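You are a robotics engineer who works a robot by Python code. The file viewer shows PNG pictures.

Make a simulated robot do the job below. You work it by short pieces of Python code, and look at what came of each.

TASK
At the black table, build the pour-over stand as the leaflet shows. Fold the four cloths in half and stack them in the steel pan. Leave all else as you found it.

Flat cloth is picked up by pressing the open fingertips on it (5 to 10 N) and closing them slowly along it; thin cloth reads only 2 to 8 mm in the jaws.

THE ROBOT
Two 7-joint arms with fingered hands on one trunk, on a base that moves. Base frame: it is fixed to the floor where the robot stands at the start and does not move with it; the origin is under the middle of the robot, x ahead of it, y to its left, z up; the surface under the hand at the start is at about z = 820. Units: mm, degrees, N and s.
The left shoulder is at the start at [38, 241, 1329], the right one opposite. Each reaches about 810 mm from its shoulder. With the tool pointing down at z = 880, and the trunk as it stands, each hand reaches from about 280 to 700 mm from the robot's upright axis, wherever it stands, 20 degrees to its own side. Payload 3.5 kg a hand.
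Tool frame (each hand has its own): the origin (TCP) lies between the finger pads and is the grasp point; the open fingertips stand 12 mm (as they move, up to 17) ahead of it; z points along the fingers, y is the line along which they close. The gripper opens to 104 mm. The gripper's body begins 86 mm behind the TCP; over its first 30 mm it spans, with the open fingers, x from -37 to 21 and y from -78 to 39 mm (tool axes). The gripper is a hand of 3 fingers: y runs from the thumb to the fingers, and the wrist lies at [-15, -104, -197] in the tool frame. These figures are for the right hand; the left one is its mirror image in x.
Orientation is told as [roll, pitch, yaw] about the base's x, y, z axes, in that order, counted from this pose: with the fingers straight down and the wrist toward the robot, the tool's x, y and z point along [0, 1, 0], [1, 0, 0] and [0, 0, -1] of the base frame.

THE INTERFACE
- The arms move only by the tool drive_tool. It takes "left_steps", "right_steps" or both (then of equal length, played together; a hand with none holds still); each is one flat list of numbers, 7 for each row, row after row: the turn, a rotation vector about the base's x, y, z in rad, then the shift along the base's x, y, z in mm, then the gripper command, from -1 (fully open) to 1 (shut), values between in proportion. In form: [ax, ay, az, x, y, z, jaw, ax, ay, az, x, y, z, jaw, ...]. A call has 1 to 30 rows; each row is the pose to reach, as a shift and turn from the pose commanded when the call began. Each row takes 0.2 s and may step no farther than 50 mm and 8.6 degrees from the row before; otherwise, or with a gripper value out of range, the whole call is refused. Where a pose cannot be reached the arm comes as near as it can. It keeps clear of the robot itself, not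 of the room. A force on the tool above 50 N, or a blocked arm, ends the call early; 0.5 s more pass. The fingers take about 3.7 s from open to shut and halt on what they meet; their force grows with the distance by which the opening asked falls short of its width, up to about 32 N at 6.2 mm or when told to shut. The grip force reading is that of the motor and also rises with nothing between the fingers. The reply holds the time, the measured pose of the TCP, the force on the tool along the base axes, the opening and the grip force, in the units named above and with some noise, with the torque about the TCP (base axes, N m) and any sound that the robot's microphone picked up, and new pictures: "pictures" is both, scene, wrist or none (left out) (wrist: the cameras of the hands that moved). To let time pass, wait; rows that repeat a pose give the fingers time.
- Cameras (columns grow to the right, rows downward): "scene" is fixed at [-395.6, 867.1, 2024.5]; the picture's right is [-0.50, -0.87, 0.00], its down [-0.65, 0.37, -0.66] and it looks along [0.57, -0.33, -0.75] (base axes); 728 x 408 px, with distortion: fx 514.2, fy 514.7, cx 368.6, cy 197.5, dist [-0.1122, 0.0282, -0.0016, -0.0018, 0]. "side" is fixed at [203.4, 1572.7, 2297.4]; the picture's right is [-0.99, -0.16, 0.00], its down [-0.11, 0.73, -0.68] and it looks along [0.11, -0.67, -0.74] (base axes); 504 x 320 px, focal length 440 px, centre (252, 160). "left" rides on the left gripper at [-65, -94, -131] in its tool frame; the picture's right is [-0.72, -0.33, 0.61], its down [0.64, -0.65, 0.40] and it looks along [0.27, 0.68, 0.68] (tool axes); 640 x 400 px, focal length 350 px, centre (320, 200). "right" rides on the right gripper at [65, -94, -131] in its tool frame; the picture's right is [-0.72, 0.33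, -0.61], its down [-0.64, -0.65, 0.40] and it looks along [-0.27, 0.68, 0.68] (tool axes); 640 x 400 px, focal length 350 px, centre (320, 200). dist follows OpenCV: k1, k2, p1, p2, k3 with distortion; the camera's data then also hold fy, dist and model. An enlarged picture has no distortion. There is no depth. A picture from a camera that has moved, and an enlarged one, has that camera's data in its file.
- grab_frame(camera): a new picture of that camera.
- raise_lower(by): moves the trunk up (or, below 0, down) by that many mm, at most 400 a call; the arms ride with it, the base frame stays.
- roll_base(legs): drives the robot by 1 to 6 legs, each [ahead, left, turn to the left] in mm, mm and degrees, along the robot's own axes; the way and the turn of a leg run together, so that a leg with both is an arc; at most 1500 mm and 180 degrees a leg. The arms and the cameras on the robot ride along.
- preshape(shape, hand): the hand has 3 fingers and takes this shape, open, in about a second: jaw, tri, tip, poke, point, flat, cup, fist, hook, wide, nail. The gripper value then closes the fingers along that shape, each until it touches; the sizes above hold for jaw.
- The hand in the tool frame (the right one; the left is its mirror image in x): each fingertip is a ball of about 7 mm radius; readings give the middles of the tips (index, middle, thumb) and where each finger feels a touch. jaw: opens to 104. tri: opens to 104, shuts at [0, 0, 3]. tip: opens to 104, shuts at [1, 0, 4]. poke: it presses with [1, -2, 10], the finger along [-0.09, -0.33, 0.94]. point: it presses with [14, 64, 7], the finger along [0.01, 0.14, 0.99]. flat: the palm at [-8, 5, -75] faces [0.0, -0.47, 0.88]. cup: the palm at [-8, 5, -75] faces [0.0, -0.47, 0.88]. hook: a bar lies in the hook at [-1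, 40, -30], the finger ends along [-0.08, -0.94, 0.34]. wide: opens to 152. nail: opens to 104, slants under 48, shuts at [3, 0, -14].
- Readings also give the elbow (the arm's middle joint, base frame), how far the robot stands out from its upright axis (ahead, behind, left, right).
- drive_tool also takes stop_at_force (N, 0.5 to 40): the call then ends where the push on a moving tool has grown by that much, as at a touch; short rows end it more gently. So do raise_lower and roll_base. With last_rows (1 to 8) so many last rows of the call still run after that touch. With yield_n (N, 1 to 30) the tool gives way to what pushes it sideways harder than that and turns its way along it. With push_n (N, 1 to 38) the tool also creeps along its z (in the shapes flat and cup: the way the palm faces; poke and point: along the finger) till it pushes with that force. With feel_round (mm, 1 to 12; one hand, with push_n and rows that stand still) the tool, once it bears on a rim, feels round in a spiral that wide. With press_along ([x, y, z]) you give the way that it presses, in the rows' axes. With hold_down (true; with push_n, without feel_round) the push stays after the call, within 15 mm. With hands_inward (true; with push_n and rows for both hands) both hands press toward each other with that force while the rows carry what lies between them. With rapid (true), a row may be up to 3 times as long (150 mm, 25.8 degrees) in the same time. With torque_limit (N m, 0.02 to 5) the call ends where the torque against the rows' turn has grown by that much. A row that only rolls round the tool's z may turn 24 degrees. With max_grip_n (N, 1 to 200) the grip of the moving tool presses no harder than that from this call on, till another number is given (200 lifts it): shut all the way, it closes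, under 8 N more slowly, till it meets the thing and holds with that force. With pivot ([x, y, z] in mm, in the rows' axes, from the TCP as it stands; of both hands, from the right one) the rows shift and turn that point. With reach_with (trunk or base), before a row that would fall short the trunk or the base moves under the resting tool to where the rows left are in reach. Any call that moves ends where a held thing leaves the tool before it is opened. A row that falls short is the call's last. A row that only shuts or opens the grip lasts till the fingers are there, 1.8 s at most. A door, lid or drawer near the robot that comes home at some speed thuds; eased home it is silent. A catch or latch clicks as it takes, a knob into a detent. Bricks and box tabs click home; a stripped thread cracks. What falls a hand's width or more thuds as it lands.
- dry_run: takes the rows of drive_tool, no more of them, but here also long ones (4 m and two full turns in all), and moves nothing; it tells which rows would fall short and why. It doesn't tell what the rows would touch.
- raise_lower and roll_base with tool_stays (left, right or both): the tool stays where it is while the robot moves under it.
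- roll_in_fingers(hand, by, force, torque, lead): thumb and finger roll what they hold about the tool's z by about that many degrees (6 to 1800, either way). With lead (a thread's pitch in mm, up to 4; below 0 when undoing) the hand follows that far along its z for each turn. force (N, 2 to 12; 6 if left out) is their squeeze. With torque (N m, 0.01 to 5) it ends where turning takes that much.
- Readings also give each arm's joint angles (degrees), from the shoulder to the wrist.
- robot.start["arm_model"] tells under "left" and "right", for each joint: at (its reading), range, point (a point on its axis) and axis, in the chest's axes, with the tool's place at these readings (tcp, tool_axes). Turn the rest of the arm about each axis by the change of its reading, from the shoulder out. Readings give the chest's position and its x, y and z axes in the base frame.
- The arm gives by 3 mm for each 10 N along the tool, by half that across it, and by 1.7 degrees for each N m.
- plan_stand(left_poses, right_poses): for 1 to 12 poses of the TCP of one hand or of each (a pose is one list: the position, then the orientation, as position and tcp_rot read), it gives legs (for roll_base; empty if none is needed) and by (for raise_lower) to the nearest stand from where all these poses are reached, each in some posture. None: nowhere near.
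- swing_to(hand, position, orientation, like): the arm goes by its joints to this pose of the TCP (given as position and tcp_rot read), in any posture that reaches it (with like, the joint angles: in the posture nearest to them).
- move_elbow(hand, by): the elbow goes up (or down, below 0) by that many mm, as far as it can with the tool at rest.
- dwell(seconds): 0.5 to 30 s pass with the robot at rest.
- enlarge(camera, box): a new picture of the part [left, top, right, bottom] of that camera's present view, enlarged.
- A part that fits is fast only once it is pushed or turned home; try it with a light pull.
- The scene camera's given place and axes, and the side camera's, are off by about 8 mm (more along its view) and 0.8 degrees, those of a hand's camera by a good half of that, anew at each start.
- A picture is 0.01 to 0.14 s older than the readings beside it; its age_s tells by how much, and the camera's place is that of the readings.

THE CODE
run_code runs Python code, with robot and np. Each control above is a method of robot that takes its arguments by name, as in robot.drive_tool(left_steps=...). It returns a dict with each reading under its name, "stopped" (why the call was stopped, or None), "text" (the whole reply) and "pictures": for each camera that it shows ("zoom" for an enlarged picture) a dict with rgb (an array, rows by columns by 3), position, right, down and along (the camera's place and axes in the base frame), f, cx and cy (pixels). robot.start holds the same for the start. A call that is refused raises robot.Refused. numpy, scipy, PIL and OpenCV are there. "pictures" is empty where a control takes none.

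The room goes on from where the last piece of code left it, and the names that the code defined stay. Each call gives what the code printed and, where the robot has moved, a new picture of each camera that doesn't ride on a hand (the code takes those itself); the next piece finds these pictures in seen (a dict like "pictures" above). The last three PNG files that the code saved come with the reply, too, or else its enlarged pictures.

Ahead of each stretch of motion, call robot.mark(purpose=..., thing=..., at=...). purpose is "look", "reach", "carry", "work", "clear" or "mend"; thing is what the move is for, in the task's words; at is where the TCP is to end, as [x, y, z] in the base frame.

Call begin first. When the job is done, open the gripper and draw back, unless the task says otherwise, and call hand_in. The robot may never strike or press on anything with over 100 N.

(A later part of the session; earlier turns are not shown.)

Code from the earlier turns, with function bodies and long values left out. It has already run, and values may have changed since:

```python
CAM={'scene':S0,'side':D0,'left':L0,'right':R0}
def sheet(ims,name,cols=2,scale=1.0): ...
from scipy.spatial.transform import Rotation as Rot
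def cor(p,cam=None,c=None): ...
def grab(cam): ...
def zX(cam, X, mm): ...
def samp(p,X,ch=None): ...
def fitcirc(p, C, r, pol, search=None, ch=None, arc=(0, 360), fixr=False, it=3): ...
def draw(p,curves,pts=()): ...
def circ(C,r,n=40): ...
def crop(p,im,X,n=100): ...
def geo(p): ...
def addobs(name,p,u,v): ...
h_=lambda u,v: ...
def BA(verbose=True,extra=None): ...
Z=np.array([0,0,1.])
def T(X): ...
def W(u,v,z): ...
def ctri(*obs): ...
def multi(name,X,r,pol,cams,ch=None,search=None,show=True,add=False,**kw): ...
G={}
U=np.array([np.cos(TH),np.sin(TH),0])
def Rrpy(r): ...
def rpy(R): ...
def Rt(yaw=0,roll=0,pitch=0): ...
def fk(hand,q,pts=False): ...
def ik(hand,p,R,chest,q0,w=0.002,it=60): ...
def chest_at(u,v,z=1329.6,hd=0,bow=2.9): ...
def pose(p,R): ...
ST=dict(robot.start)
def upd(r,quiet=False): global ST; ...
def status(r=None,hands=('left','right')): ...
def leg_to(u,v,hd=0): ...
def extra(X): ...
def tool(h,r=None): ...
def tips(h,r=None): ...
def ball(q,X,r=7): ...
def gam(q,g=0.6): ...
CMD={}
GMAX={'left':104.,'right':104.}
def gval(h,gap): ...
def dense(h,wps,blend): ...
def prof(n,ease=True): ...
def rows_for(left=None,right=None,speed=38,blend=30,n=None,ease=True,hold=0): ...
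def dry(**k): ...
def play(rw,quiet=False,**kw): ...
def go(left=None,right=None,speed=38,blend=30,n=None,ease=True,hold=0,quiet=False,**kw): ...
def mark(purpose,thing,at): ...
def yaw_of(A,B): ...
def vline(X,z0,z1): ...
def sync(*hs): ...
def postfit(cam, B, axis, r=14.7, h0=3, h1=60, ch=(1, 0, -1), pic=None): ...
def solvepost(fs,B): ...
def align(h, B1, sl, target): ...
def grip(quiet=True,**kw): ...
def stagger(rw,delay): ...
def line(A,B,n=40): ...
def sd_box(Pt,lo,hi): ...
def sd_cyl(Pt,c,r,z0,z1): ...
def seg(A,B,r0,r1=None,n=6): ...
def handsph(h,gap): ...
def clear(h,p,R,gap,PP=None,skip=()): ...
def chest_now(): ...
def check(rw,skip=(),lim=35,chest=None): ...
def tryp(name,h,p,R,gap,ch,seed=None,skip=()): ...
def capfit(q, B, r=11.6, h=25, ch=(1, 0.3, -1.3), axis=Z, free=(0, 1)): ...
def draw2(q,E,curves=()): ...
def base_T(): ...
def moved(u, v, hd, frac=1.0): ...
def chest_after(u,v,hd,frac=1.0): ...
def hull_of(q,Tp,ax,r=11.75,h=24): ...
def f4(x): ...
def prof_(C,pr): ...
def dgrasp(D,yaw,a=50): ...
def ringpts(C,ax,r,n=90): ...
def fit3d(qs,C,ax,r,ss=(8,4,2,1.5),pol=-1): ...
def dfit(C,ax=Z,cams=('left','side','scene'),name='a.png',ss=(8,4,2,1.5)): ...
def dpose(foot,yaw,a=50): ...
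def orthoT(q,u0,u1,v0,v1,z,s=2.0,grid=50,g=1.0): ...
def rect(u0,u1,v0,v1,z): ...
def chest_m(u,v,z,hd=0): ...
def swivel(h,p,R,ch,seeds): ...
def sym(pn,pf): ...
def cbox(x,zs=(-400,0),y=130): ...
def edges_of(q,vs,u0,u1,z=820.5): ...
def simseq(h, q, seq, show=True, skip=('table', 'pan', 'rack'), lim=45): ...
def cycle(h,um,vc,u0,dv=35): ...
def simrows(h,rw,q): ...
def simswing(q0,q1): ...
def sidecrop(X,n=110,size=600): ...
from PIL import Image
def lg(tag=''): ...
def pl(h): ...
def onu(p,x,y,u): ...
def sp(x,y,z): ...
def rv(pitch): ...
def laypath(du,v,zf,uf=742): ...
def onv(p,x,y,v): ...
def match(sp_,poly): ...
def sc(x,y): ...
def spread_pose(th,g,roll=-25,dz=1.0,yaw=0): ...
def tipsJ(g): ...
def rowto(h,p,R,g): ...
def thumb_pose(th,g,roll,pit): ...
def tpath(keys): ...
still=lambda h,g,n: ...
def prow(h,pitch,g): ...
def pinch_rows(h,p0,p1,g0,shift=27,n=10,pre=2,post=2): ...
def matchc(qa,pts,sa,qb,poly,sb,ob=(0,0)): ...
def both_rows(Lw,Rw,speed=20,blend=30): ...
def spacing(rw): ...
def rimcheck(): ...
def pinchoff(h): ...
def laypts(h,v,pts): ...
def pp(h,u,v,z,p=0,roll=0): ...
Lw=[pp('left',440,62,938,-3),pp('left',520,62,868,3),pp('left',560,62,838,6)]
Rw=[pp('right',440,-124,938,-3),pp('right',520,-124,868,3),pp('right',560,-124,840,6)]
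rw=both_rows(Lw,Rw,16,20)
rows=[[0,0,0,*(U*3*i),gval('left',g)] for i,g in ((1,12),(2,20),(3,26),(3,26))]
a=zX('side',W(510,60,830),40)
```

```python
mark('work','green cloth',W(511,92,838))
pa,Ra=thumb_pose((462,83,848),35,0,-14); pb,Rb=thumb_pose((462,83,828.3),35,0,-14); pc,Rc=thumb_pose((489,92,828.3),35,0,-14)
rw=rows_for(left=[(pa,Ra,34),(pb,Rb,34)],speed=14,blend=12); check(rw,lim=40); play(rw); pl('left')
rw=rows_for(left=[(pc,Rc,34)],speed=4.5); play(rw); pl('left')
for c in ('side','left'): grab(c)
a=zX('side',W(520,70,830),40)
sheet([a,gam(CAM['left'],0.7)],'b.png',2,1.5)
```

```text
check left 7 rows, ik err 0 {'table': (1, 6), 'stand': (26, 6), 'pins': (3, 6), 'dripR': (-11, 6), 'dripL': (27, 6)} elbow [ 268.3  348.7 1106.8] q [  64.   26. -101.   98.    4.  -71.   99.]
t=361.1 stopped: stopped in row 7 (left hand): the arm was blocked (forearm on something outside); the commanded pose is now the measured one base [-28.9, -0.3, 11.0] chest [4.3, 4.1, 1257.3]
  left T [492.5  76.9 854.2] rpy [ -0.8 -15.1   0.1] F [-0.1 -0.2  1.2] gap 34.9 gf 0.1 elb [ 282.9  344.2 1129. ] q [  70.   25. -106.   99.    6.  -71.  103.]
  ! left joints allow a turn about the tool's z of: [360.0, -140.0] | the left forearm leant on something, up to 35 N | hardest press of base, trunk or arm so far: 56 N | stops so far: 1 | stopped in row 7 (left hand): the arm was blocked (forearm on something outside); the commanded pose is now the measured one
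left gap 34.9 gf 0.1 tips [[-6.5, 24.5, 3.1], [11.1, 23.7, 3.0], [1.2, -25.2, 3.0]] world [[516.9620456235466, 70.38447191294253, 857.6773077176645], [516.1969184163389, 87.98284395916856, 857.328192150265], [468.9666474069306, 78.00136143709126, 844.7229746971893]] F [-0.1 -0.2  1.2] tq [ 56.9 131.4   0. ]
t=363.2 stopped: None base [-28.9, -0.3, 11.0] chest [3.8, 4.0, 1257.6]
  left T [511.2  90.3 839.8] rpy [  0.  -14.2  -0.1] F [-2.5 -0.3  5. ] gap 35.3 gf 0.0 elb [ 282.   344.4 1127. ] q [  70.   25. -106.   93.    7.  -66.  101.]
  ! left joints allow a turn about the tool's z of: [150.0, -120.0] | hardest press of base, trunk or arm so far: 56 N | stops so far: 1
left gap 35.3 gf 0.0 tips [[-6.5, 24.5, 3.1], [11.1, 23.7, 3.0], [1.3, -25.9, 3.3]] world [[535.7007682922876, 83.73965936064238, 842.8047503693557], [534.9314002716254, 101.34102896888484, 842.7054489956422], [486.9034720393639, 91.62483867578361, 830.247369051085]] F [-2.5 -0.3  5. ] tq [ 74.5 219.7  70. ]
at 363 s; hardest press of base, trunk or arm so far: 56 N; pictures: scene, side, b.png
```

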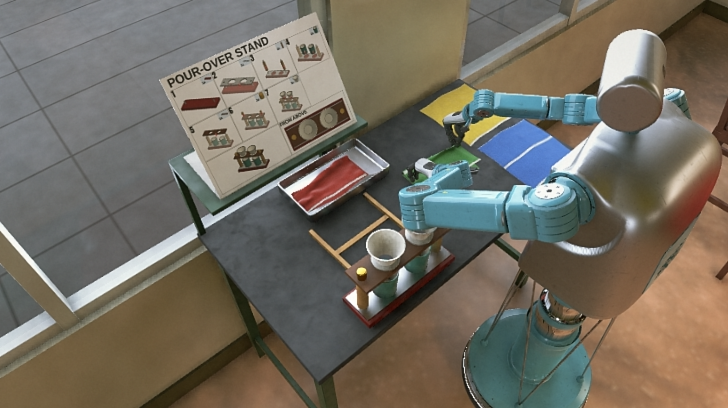

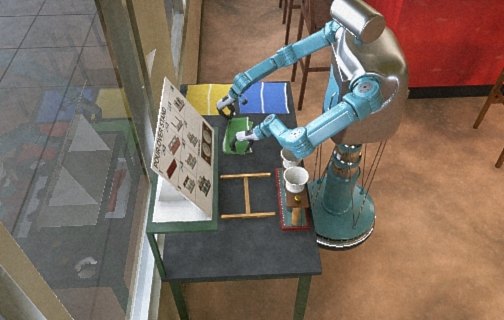

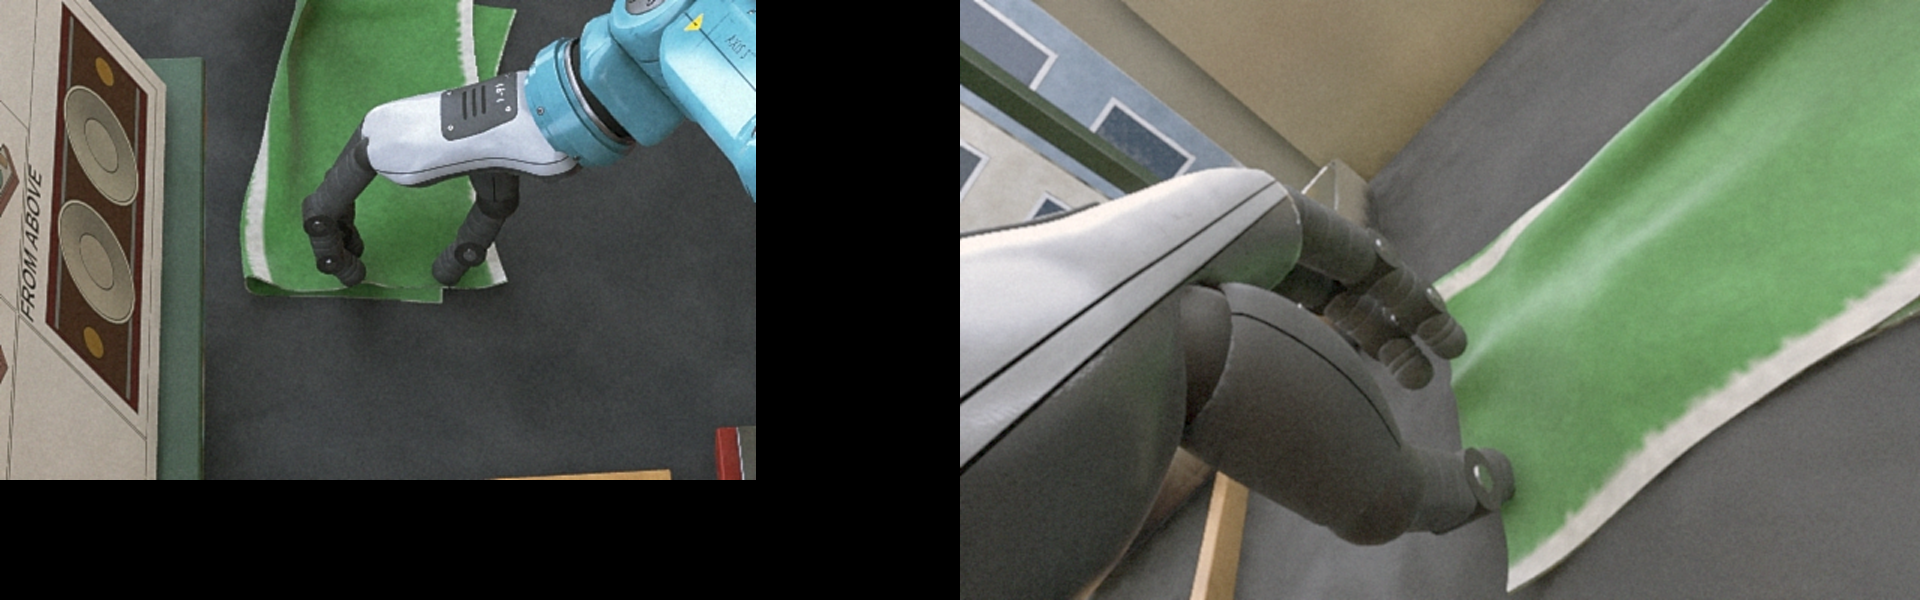

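```python
for c in ('side','scene'): grab(c)
a=zX('side',W(302,370,950),150); b=zX('scene',W(302,370,950),150)
sheet([a],'a.png',1,2.5); sheet([b],'b.png',1,2)
q=np.array(ST['left_joint angles']); p,R=tool('left'); q,ep,er,PP=ik('left',p,R,chest_now(),q)
print({n:round(x) for n,x in clear('left',p,R,35,PP).items() if x<60},T(PP[5]),T(PP[3]))
print(G['dripR'],G['dripL'])
```

```text
{'table': 3, 'stand': 31, 'pins': 14, 'dripR': -1, 'dripL': 45} [ 361.6  105.7 1005.4] [ 281.4  344.5 1127.3]
[ 234.4  368.3 1036.6] [ 211.2  482.2 1036.6]
at 363 s; hardest press of base, trunk or arm so far: 56 N; pictures: a.png, b.png
```

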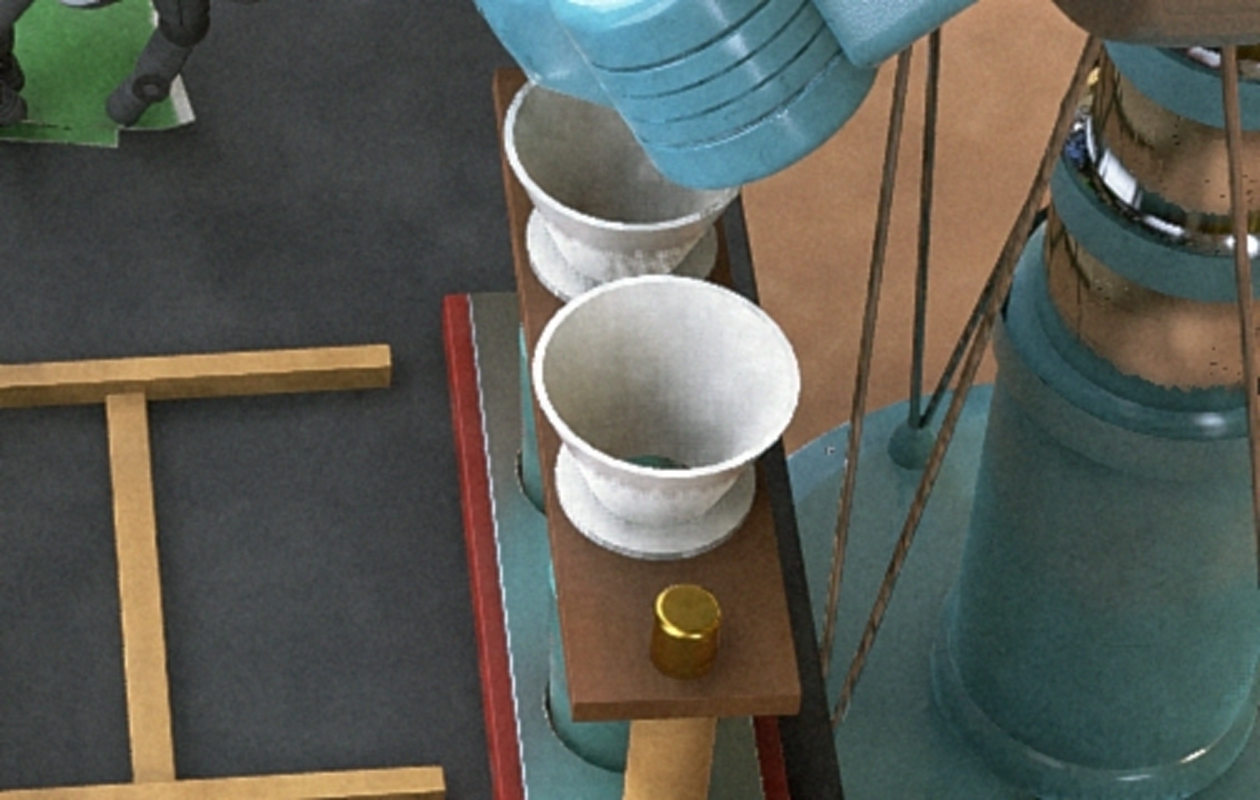

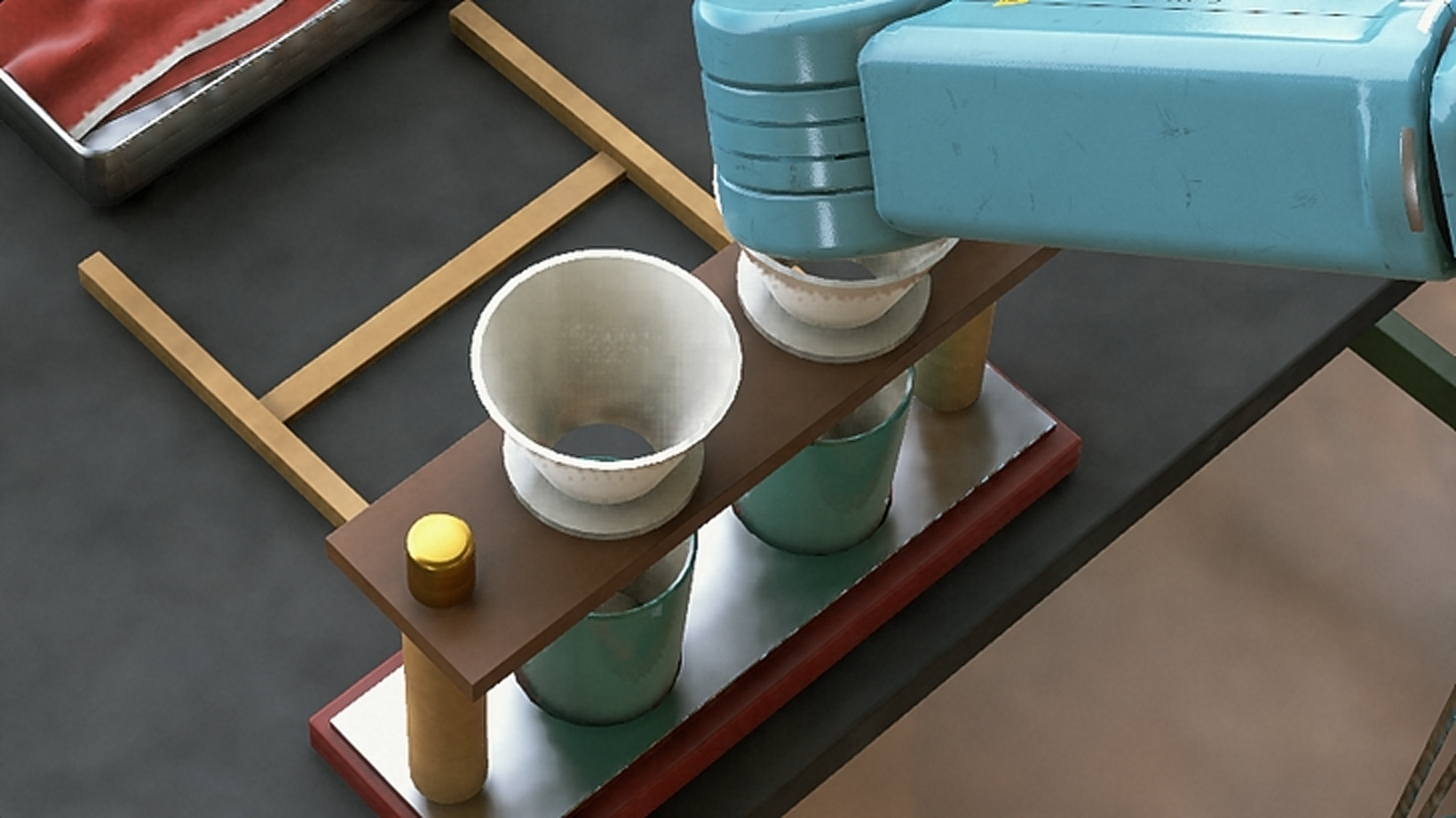

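```python
def gate(rw,lim=22,skip=('table','pan','rack'),first=0):
    ok=True
    for h,v in rw.items():
        q=np.array(ST[h+'_joint angles']); p0,R0=CMD[h]; best={}
        for i,row in enumerate(v):
            p=p0+row[3:6]; R=Rot.from_rotvec(row[:3]).as_matrix()@R0
            q,ep,er,PP=ik(h,p,R,chest_now(),q)
            if i<first: continue
            for n,d in clear(h,p,R,(1-row[6])*GMAX[h]/2,PP,skip).items(): best[n]=min(best.get(n,1e9),d)
        print('gate',h,len(v),'rows',{n:round(d) for n,d in best.items() if d<50},'elbow',T(PP[3]).round())
        if min(best.values())<lim: ok=False
    return ok
def splay(rw,lim=22,first=0,**kw):
    if not gate(rw,lim,first=first): raise RuntimeError('not played: too close')
    r=play(rw,**kw)
    if r['stopped']: raise RuntimeError('stopped: '+str(r['stopped']))
    return r
mark('mend','left forearm clear of the stand',W(511,85,885))
rw=rows_for(left=[(W(511,90,850),Rt(0,0,-11),34),(W(511,85,885),Rt(0,0,-3),34)],speed=14,blend=8)
check(rw,lim=40); splay(rw,lim=10,first=1)
r=robot.move_elbow(hand='left',by=45); upd(r); sync('left')
for c in ('side','scene'): grab(c)
C1,ax1=dfit(G['dripR'],cams=('side','scene'),name='a.png'); C2,ax2=dfit(G['dripL'],cams=('side','scene'),name='b.png'); print(T(G['dripR']),T(G['dripL']))
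```

```text
check left 6 rows, ik err 0 {'table': (7, 0), 'stand': (36, 0), 'pins': (20, 0), 'dripR': (3, 0)} elbow [ 297.3  345.8 1167.2] q [  78.   25. -102.   95.   30.  -67.   89.]
gate left 6 rows {'stand': 47, 'pins': 31, 'dripR': 13} elbow [ 297.  346. 1167.]
t=364.7 stopped: None base [-28.8, -0.3, 11.0] chest [4.3, 4.1, 1257.1]
  left T [511.   85.7 884.5] rpy [-0.1 -2.9 -0.2] F [-0.6  0.1  0.2] gap 35.3 gf 0.0 elb [ 297.6  346.4 1168. ] q [  78.   26. -102.   95.   30.  -66.   89.]
  ! left joints allow a turn about the tool's z of: [50.0, -100.0] | hardest press of base, trunk or arm so far: 56 N | stops so far: 1
t=365.6 stopped: None base [-28.8, -0.3, 11.0] chest [4.4, 4.1, 1257.0]
  left T [511.   85.1 884.9] rpy [-0.1 -3.  -0.2] F [-0.  -0.2  0.5] gap 35.3 gf 0.1 elb [ 313.1  332.1 1210. ] q [  89.   22. -116.   95.   35.  -61.   99.]
  right T [ 572.3 -124.6  839.7] rpy [ 0.   5.8 -0.2] F [ 0.4 -0.1 -0.2] gap 0.0 gf 22.0 elb [ 261.3 -300.  1079. ] q [ 56.  16. -61.  65.  28. -64.  46.]
  ! hardest press of base, trunk or arm so far: 56 N | stops so far: 1
rim [ 301.7  315.5 1036.2] lean [0.  0.2] foot [301.6 315.2 966.8] err 0.16 [88, 90]
rim [ 301.4  431.2 1036.1] lean [-0.   0.4] foot [301.4 430.8 966.7] err 0.18 [88, 90]
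[ 302.1  315.2 1036.6] [ 301.6  431.5 1036.6]
at 366 s; hardest press of base, trunk or arm so far: 56 N; pictures: scene, side, a.png, b.png
```

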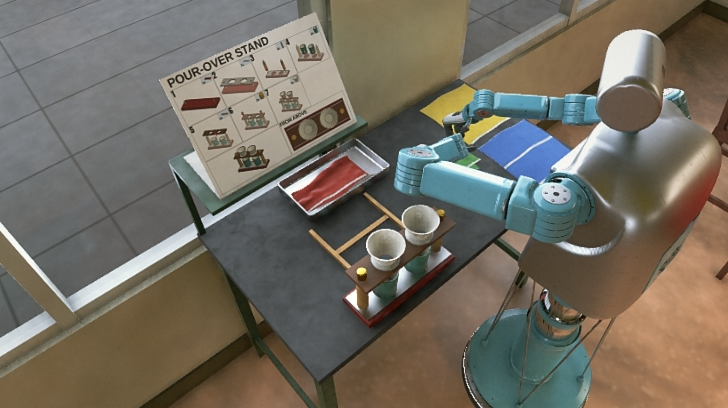

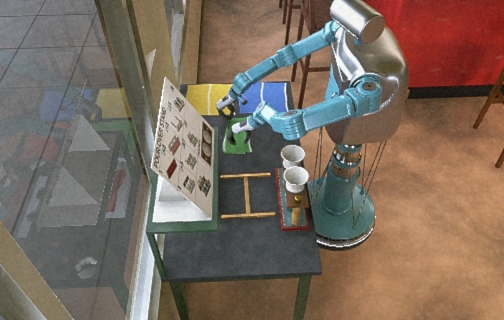

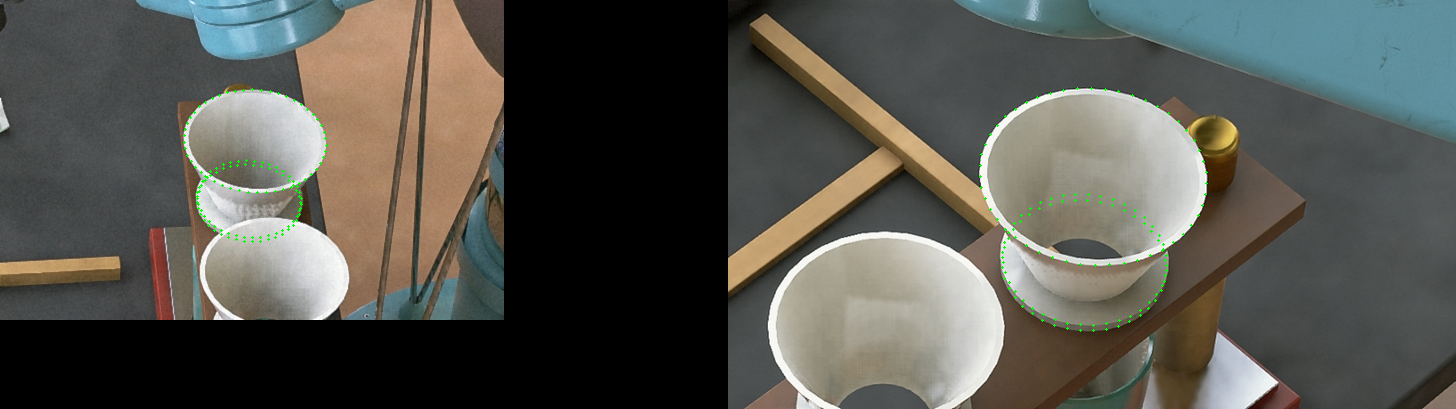

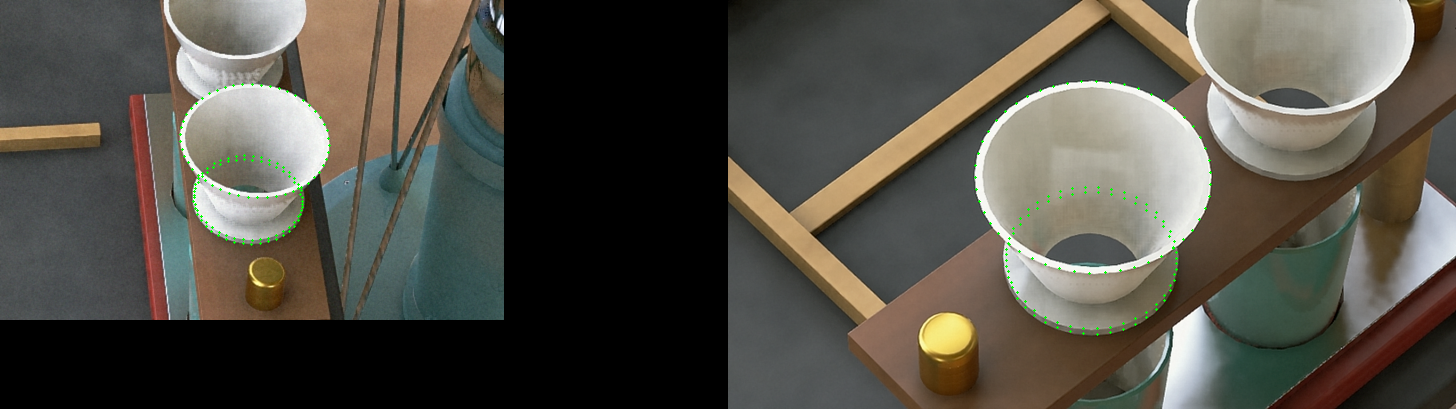

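```python
grab('left'); a=zX('side',W(520,70,830),40)
sheet([orthoT(a,430,610,20,125,821.5,5,10),gam(CAM['left'],0.7)],'a.png',2,1)
def finger_pose(f,g,pit):
    R=Rt(0,0,pit); return W(*f)-R@np.array([2.3,g/2+6.5,3.8]),R
pa,Ra=finger_pose((462,79,848),34,10); pb,Rb=finger_pose((462,79,827),34,10); pc,Rc=finger_pose((489,88,827),34,10)
rw=rows_for(left=[(pa,Ra,34),(pb,Rb,34),(pc,Rc,34)],speed=14,blend=12); gate(rw)
```

```text
gate left 11 rows {} elbow [ 311.  325. 1191.]
at 366 s; hardest press of base, trunk or arm so far: 56 N; pictures: a.png
```

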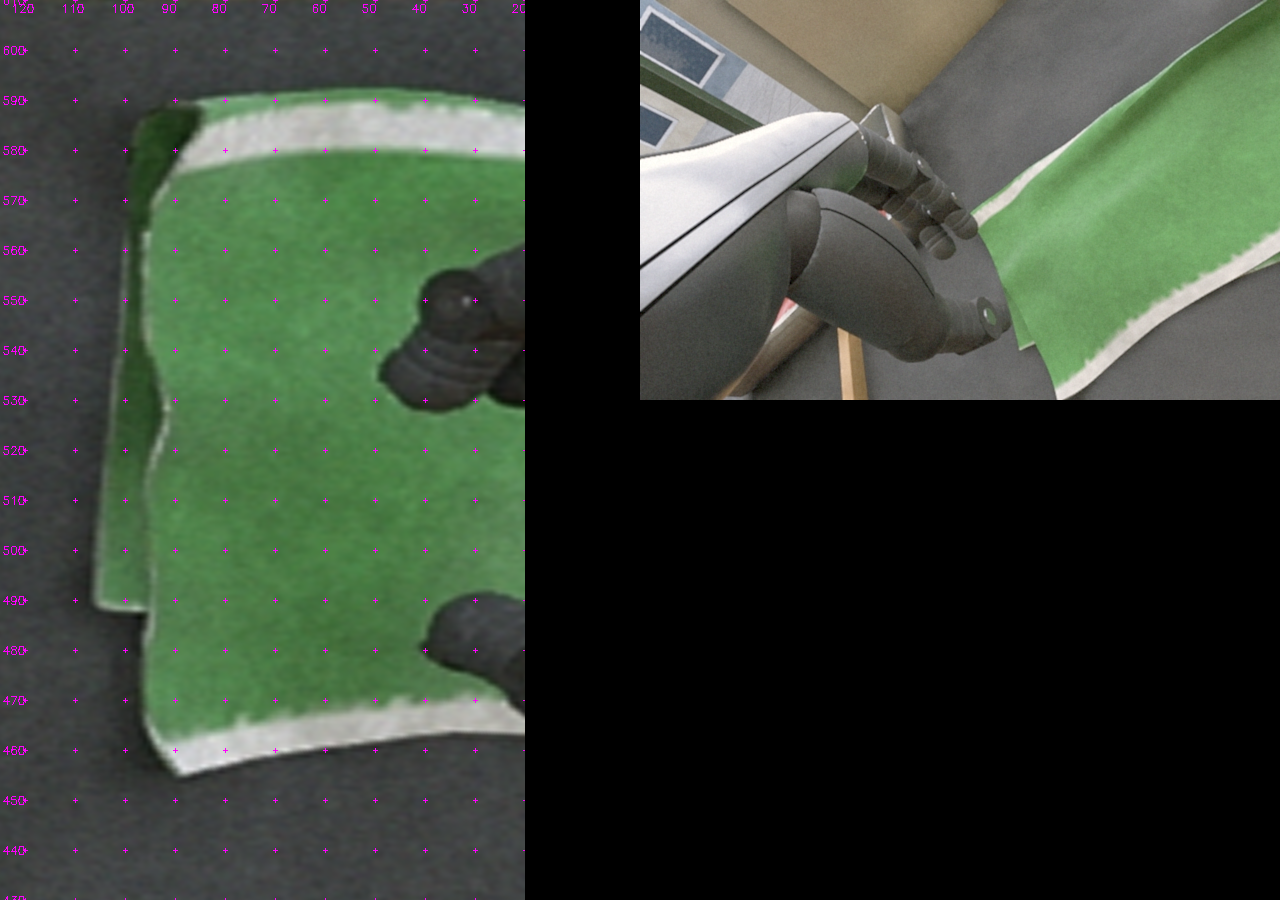

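```python
pa,Ra=finger_pose((463,78,848),34,10); pb,Rb=finger_pose((463,78,827),34,10); pc,Rc=finger_pose((490,88,827),34,10)
mark('work','green cloth',pc)
splay(rows_for(left=[(pa,Ra,34),(pb,Rb,34)],speed=14,blend=12)); pl('left')
splay(rows_for(left=[(pc,Rc,34)],speed=4.5)); pl('left')
for c in ('side','left'): grab(c)
a=zX('side',W(520,70,830),40)
sheet([a,gam(CAM['left'],0.7)],'b.png',2,1.5)
```

```text
gate left 9 rows {} elbow [ 311.  325. 1188.]
t=367.7 stopped: None base [-28.8, -0.3, 11.0] chest [4.1, 4.0, 1257.1]
  left T [441.2  75.8 836.5] rpy [0.2 9.7 0.1] F [0.3 0.6 4.2] gap 35.3 gf 0.0 elb [ 310.8  325.4 1187. ] q [  84.   21. -116.   96.   44.  -62.   97.]
  ! left joints allow a turn about the tool's z of: [40.0, -80.0] | hardest press of base, trunk or arm so far: 56 N | stops so far: 1
left gap 35.3 gf 0.0 tips [[-6.5, 24.5, 3.1], [11.1, 23.7, 3.0], [0.2, -24.9, 3.0]] world [[464.8438322363809, 69.36863946895356, 829.2939832058739], [464.0517536965406, 86.96682754501198, 829.5879016067954], [416.1592513347953, 75.98328907977476, 837.7389813090724]] F [0.3 0.6 4.2] tq [-82.4 -54.9  30. ]
gate left 8 rows {} elbow [ 311.  325. 1189.]
  lag left [-1.2 -1.3  1.9]
t=369.7 stopped: None base [-28.8, -0.3, 11.0] chest [3.6, 3.9, 1257.0]
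  left T [466.3  84.4 836.7] rpy [ 0.   9.8 -0.1] F [-4.5  0.2  5.7] gap 34.9 gf 0.1 elb [ 310.   326.6 1188. ] q [  84.   21. -115.   91.   46.  -58.   92.]
  ! left joints allow a turn about the tool's z of: [40.0, -80.0] | hardest press of base, trunk or arm so far: 56 N | stops so far: 1
left gap 34.9 gf 0.1 tips [[-5.9, 22.8, 3.6], [11.7, 25.1, 3.8], [0.2, -24.9, 3.0]] world [[488.1153188988133, 78.43341191263647, 829.2717549844739], [490.3784295445988, 96.02948884178218, 828.6831915566954], [441.2242057792381, 84.6152617179659, 837.9819928337838]] F [-4.5  0.2  5.7] tq [-172.6 -149.1  -50. ]
at 370 s; hardest press of base, trunk or arm so far: 56 N; pictures: scene, side, b.png
```

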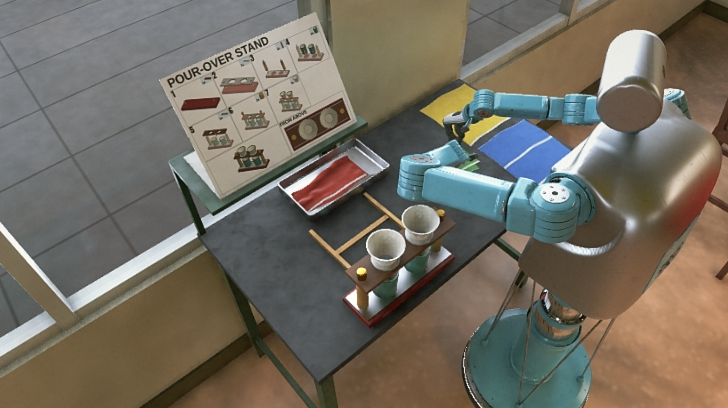

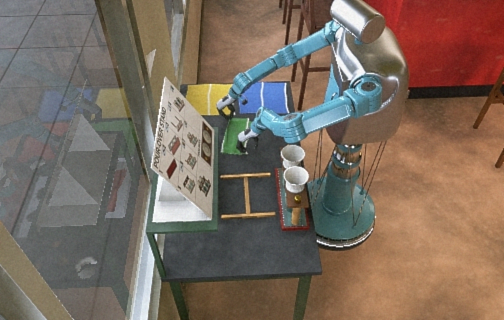

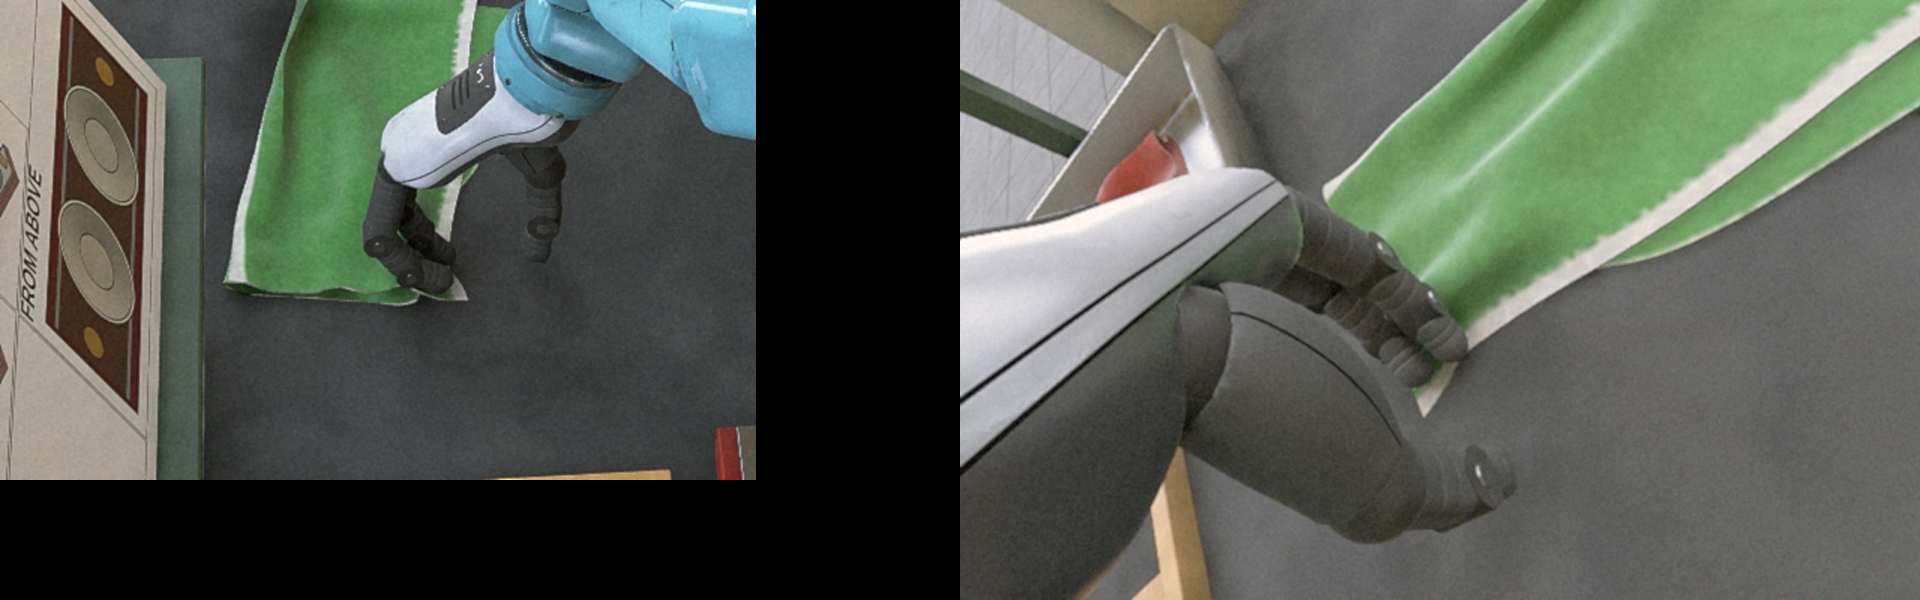

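```python
mark('reach','green cloth',W(560,66,875))
splay(rows_for(left=[(W(466,84,862),Rt(0,0,7),34),(W(540,70,880),Rt(0,0,0),40)],speed=20,blend=15))
for c in ('side','left'): grab(c)
a=zX('side',W(520,20,830),90)
sheet([orthoT(a,430,620,-160,125,821.5,3.5,25),gam(CAM['left'],0.7)],'a.png',2,1)
```

```text
gate left 7 rows {} elbow [ 318.  306. 1203.]
t=371.5 stopped: None base [-28.8, -0.3, 11.0] chest [4.3, 4.1, 1257.5]
  left T [540.   70.4 880.1] rpy [0.1 0.2 0. ] F [-0.5  0.3  0.6] gap 40.0 gf 0.0 elb [ 318.8  304.4 1206. ] q [  88.   17. -114.   83.   44.  -56.   91.]
  ! left joints allow a turn about the tool's z of: [40.0, -80.0] | hardest press of base, trunk or arm so far: 56 N | stops so far: 1
at 372 s; hardest press of base, trunk or arm so far: 56 N; pictures: scene, side, a.png
```

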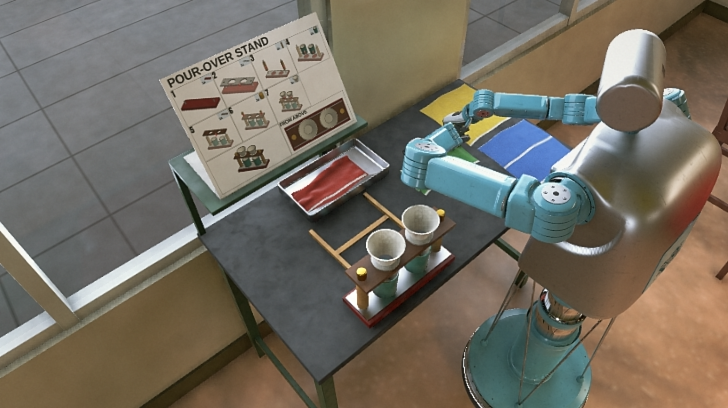

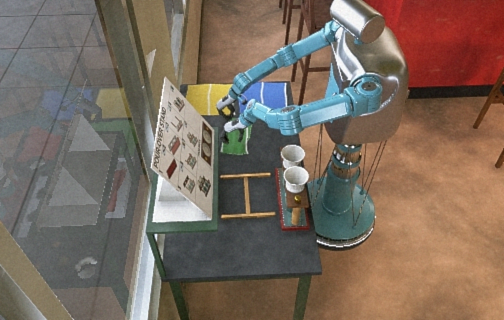

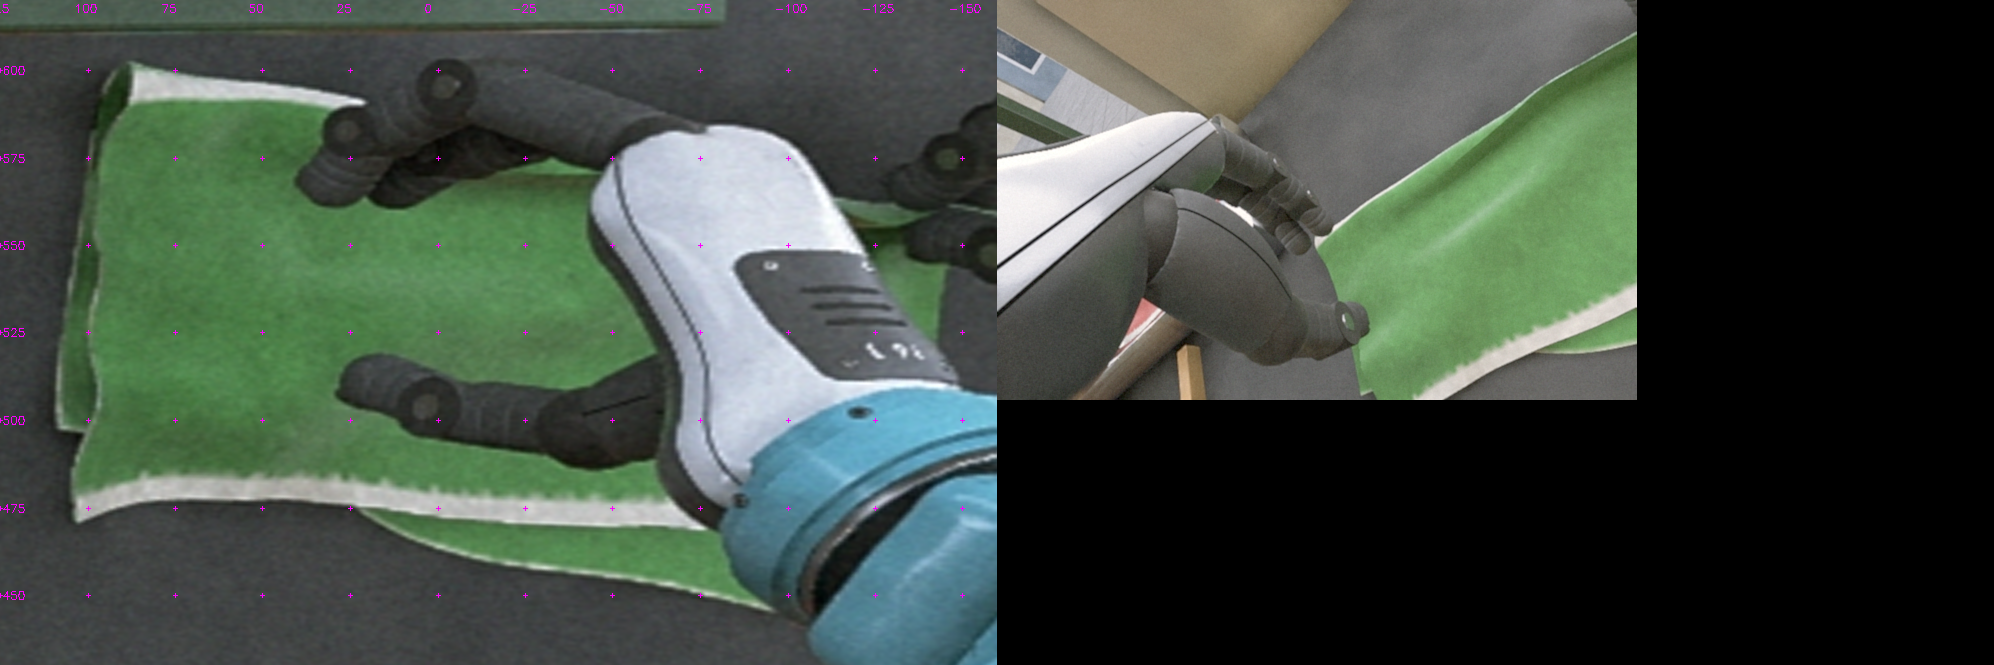

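```python
def one_pose(f,g,pit,roll,which):
    R=Rt(0,roll,pit); t=np.array([11,g/2+6.5,3.6]) if which=='mid' else np.array([-6.2,g/2+7,3.6])
    return W(*f)-R@t,R
pa,Ra=one_pose((478,96,850),40,12,-10,'mid'); pb,Rb=one_pose((478,96,827.6),40,12,-10,'mid'); pc,Rc=one_pose((510,104,827.6),40,12,-10,'mid')
mark('work','green cloth',pc)
rw=rows_for(left=[(pa,Ra,40),(pb,Rb,40)],speed=16,blend=12); splay(rw,lim=28); pl('left')
splay(rows_for(left=[(pc,Rc,40)],speed=4.5),lim=28); pl('left')
splay(rows_for(left=[(pc+28*Z,Rt(0,-6,8),40),(W(560,70,882),Rt(0,0,0),40)],speed=20,blend=15),lim=28)
for c in ('side','left'): grab(c)
a=zX('side',W(540,20,830),90)
sheet([orthoT(a,430,640,-160,135,821.5,3.3,25),gam(CAM['left'],0.7)],'a.png',2,1)
```

```text
gate left 9 rows {'dripR': 38} elbow [ 297.  360. 1185.]
t=373.7 stopped: None base [-28.8, -0.3, 11.0] chest [4.3, 4.2, 1256.5]
  left T [453.3  86.5 839.6] rpy [-9.8 12.   0.1] F [1.1 1.5 1.7] gap 40.0 gf 0.1 elb [ 296.5  360.9 1184. ] q [  83.   28. -113.   96.   46.  -51.   94.]
  ! left joints allow a turn about the tool's z of: [40.0, -110.0] | hardest press of base, trunk or arm so far: 56 N | stops so far: 1
left gap 40.0 gf 0.1 tips [[-5.6, 27.1, 4.4], [11.4, 26.6, 4.1], [0.1, -28.4, 3.0]] world [[479.1620856917672, 80.32403577833303, 830.656890017693], [478.1035447971656, 97.12521099049907, 828.2196779496625], [424.9498715475019, 86.08454475715193, 842.5964199029639]] F [1.1 1.5 1.7] tq [-188.3   27.4  -50. ]
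gate left 9 rows {'dripR': 37} elbow [ 301.  353. 1186.]
t=376.0 stopped: None base [-28.8, -0.3, 11.0] chest [3.7, 4.0, 1257.7]
  left T [484.8  93.9 839.6] rpy [-9.8 12.   0.1] F [-1.9  1.   4. ] gap 40.0 gf 0.0 elb [ 300.8  351.9 1188. ] q [  84.   26. -114.   88.   52.  -46.   88.]
  ! left joints allow a turn about the tool's z of: [30.0, -90.0] | hardest press of base, trunk or arm so far: 56 N | stops so far: 1
left gap 40.0 gf 0.0 tips [[-5.6, 27.1, 4.4], [11.4, 26.6, 4.1], [0.1, -28.4, 3.0]] world [[510.61783498588727, 87.70345556212763, 830.656890017693], [509.5592940912857, 104.50463077429367, 828.2196779496625], [456.40562084162207, 93.46396454094652, 842.5964199029639]] F [-1.9  1.   4. ] tq [-109.8   11.7  -20. ]
gate left 7 rows {} elbow [ 320.  295. 1205.]
t=377.8 stopped: None base [-28.8, -0.3, 11.0] chest [4.3, 4.0, 1257.4]
  left T [559.8  70.2 882.3] rpy [0.3 0.2 0.2] F [-0.8 -0.   0.4] gap 40.0 gf 0.1 elb [ 321.   294.8 1204. ] q [  87.   15. -113.   77.   46.  -54.   86.]
  ! left joints allow a turn about the tool's z of: [30.0, -70.0] | hardest press of base, trunk or arm so far: 56 N | stops so far: 1
at 378 s; hardest press of base, trunk or arm so far: 56 N; pictures: scene, side, a.png
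```

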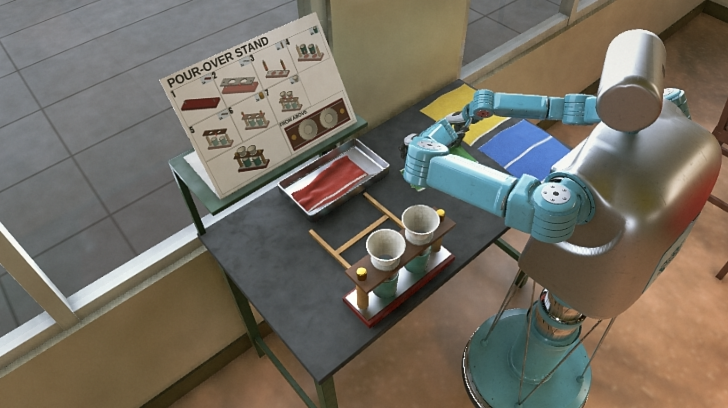

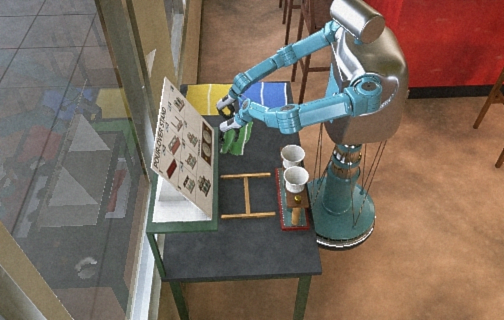

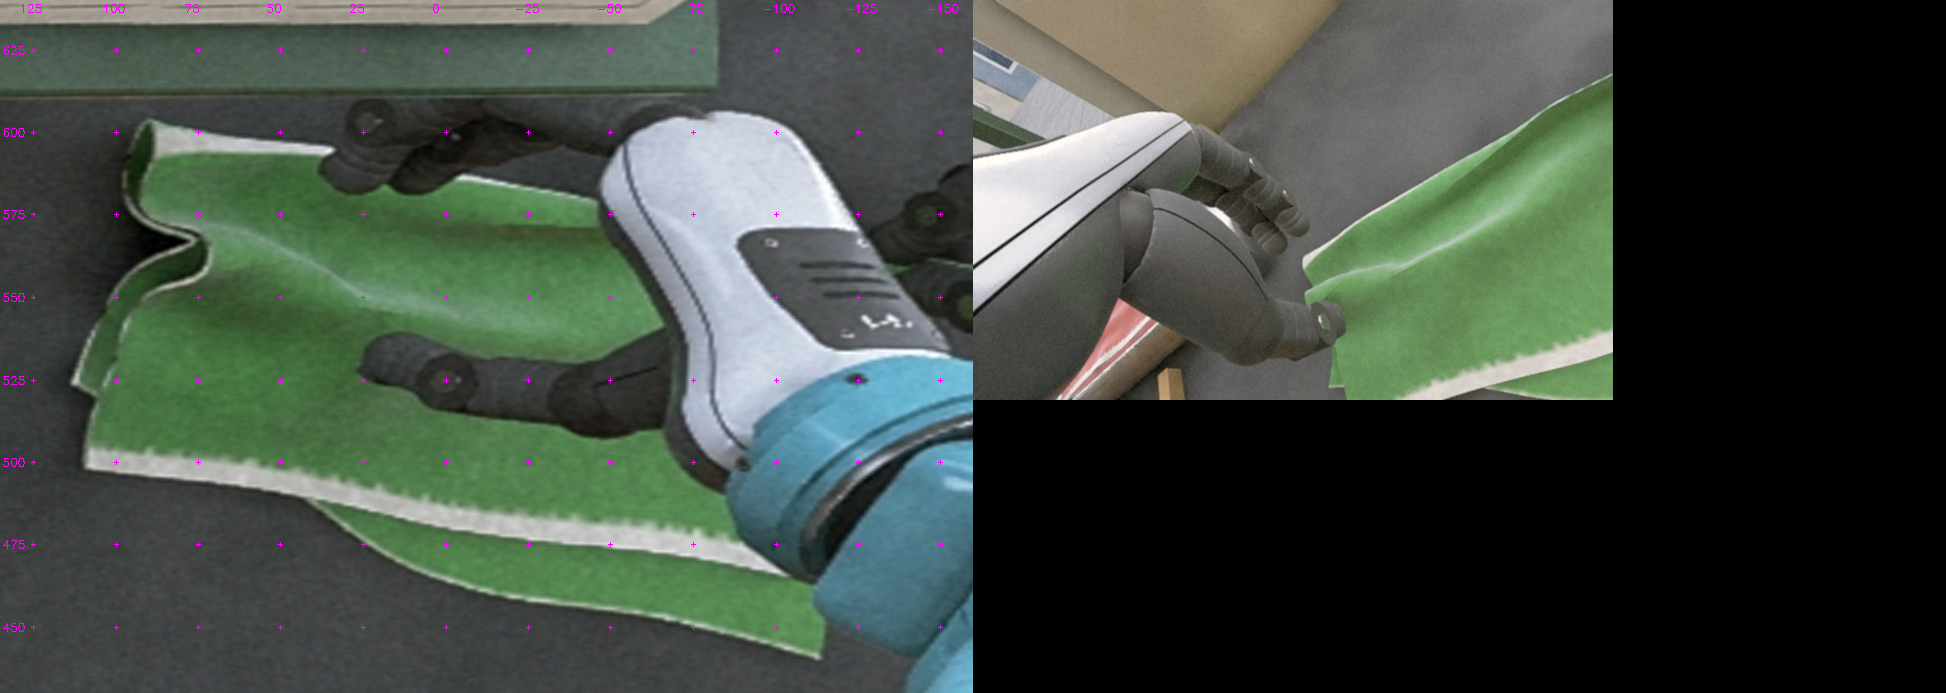

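```python
pA,RA,pitA,m=spread_pose((487,94,827.2),42,0,2.3); print(pitA,m)
mark('work','green cloth',pA)
rw=rows_for(left=[(pA+32*Z,RA,42),(pA,RA,42)],speed=14,blend=14); splay(rw,lim=28); pl('left')
for c in ('side','left'): grab(c)
a0=zX('side',W(530,90,830),30); d0=zX('left',W(520,85,825),50)
rows=[]
for g in np.linspace(42,18,7)[1:]:
    p,R,pit,m=spread_pose((487,94,827.2),g,0,2.3); rows.append(rowto('left',p,R,g))
rows.append(rows[-1]); splay({'left':np.array(rows)},lim=28); pl('left')
for c in ('side','left'): grab(c)
a=zX('side',W(530,90,830),30); d=zX('left',W(510,85,825),50)
sheet([a0['rgb'][40:260,100:400],a['rgb'][40:260,100:400]],'a.png',2,3); sheet([gam(d0,0.8),gam(d,0.8)],'b.png',2,1.4)
```

```text
-2.251933497176056 (array([542.,  87., 830.]), array([543., 104., 830.]))
gate left 8 rows {'dripR': 40} elbow [ 308.  324. 1176.]
t=379.8 stopped: None base [-28.8, -0.3, 11.0] chest [3.9, 4.0, 1258.2]
  left T [515.1  93.9 833.3] rpy [ 0.1 -2.1  0.2] F [-0.3 -0.1  3.3] gap 41.4 gf 0.0 elb [ 307.5  324.  1176. ] q [  82.   21. -116.   86.   31.  -56.   99.]
  ! left_touch: [-, -, [-4.1, -32.1, 12.1]] | left joints allow a turn about the tool's z of: [110.0, -90.0] | hardest press of base, trunk or arm so far: 56 N | stops so far: 1
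left gap 41.4 gf 0.0 tips [[-5.4, 27.6, 3.8], [10.7, 27.5, 4.2], [0.3, -29.0, 3.3]] world [[542.822472513292, 88.59507856685939, 830.504505804345], [542.6799661413523, 104.69535282482124, 830.1291915994877], [486.2222501259676, 94.09665909221515, 828.9400770177085]] F [-0.3 -0.1  3.3] tq [ 37.2 135.3  70. ]
gate left 7 rows {'dripR': 36} elbow [ 305.  329. 1174.]
t=381.7 stopped: None base [-28.8, -0.3, 11.0] chest [4.1, 4.1, 1258.1]
  left T [503.   93.  832.9] rpy [-0.2 -3.1  0.2] F [ 0.4 -0.2  0.7] gap 12.2 gf 2.3 elb [ 306.3  328.4 1177. ] q [  82.   22. -118.   90.   28.  -58.  103.]
  ! left joints allow a turn about the tool's z of: [60.0, -100.0] | hardest press of base, trunk or arm so far: 56 N | stops so far: 1
left gap 12.2 gf 2.3 tips [[-5.6, 9.2, 3.0], [11.3, 11.9, 2.8], [-1.2, -7.5, 1.2]] world [[512.3497838241234, 87.46846963758031, 830.4214523620345], [514.979196889875, 104.37834619247391, 830.7082655903132], [495.5624322247855, 91.81615369878304, 831.3003548504649]] F [ 0.4 -0.2  0.7] tq [ 33.3 115.7  30. ]
at 382 s; hardest press of base, trunk or arm so far: 56 N; pictures: scene, side, a.png, b.png
```

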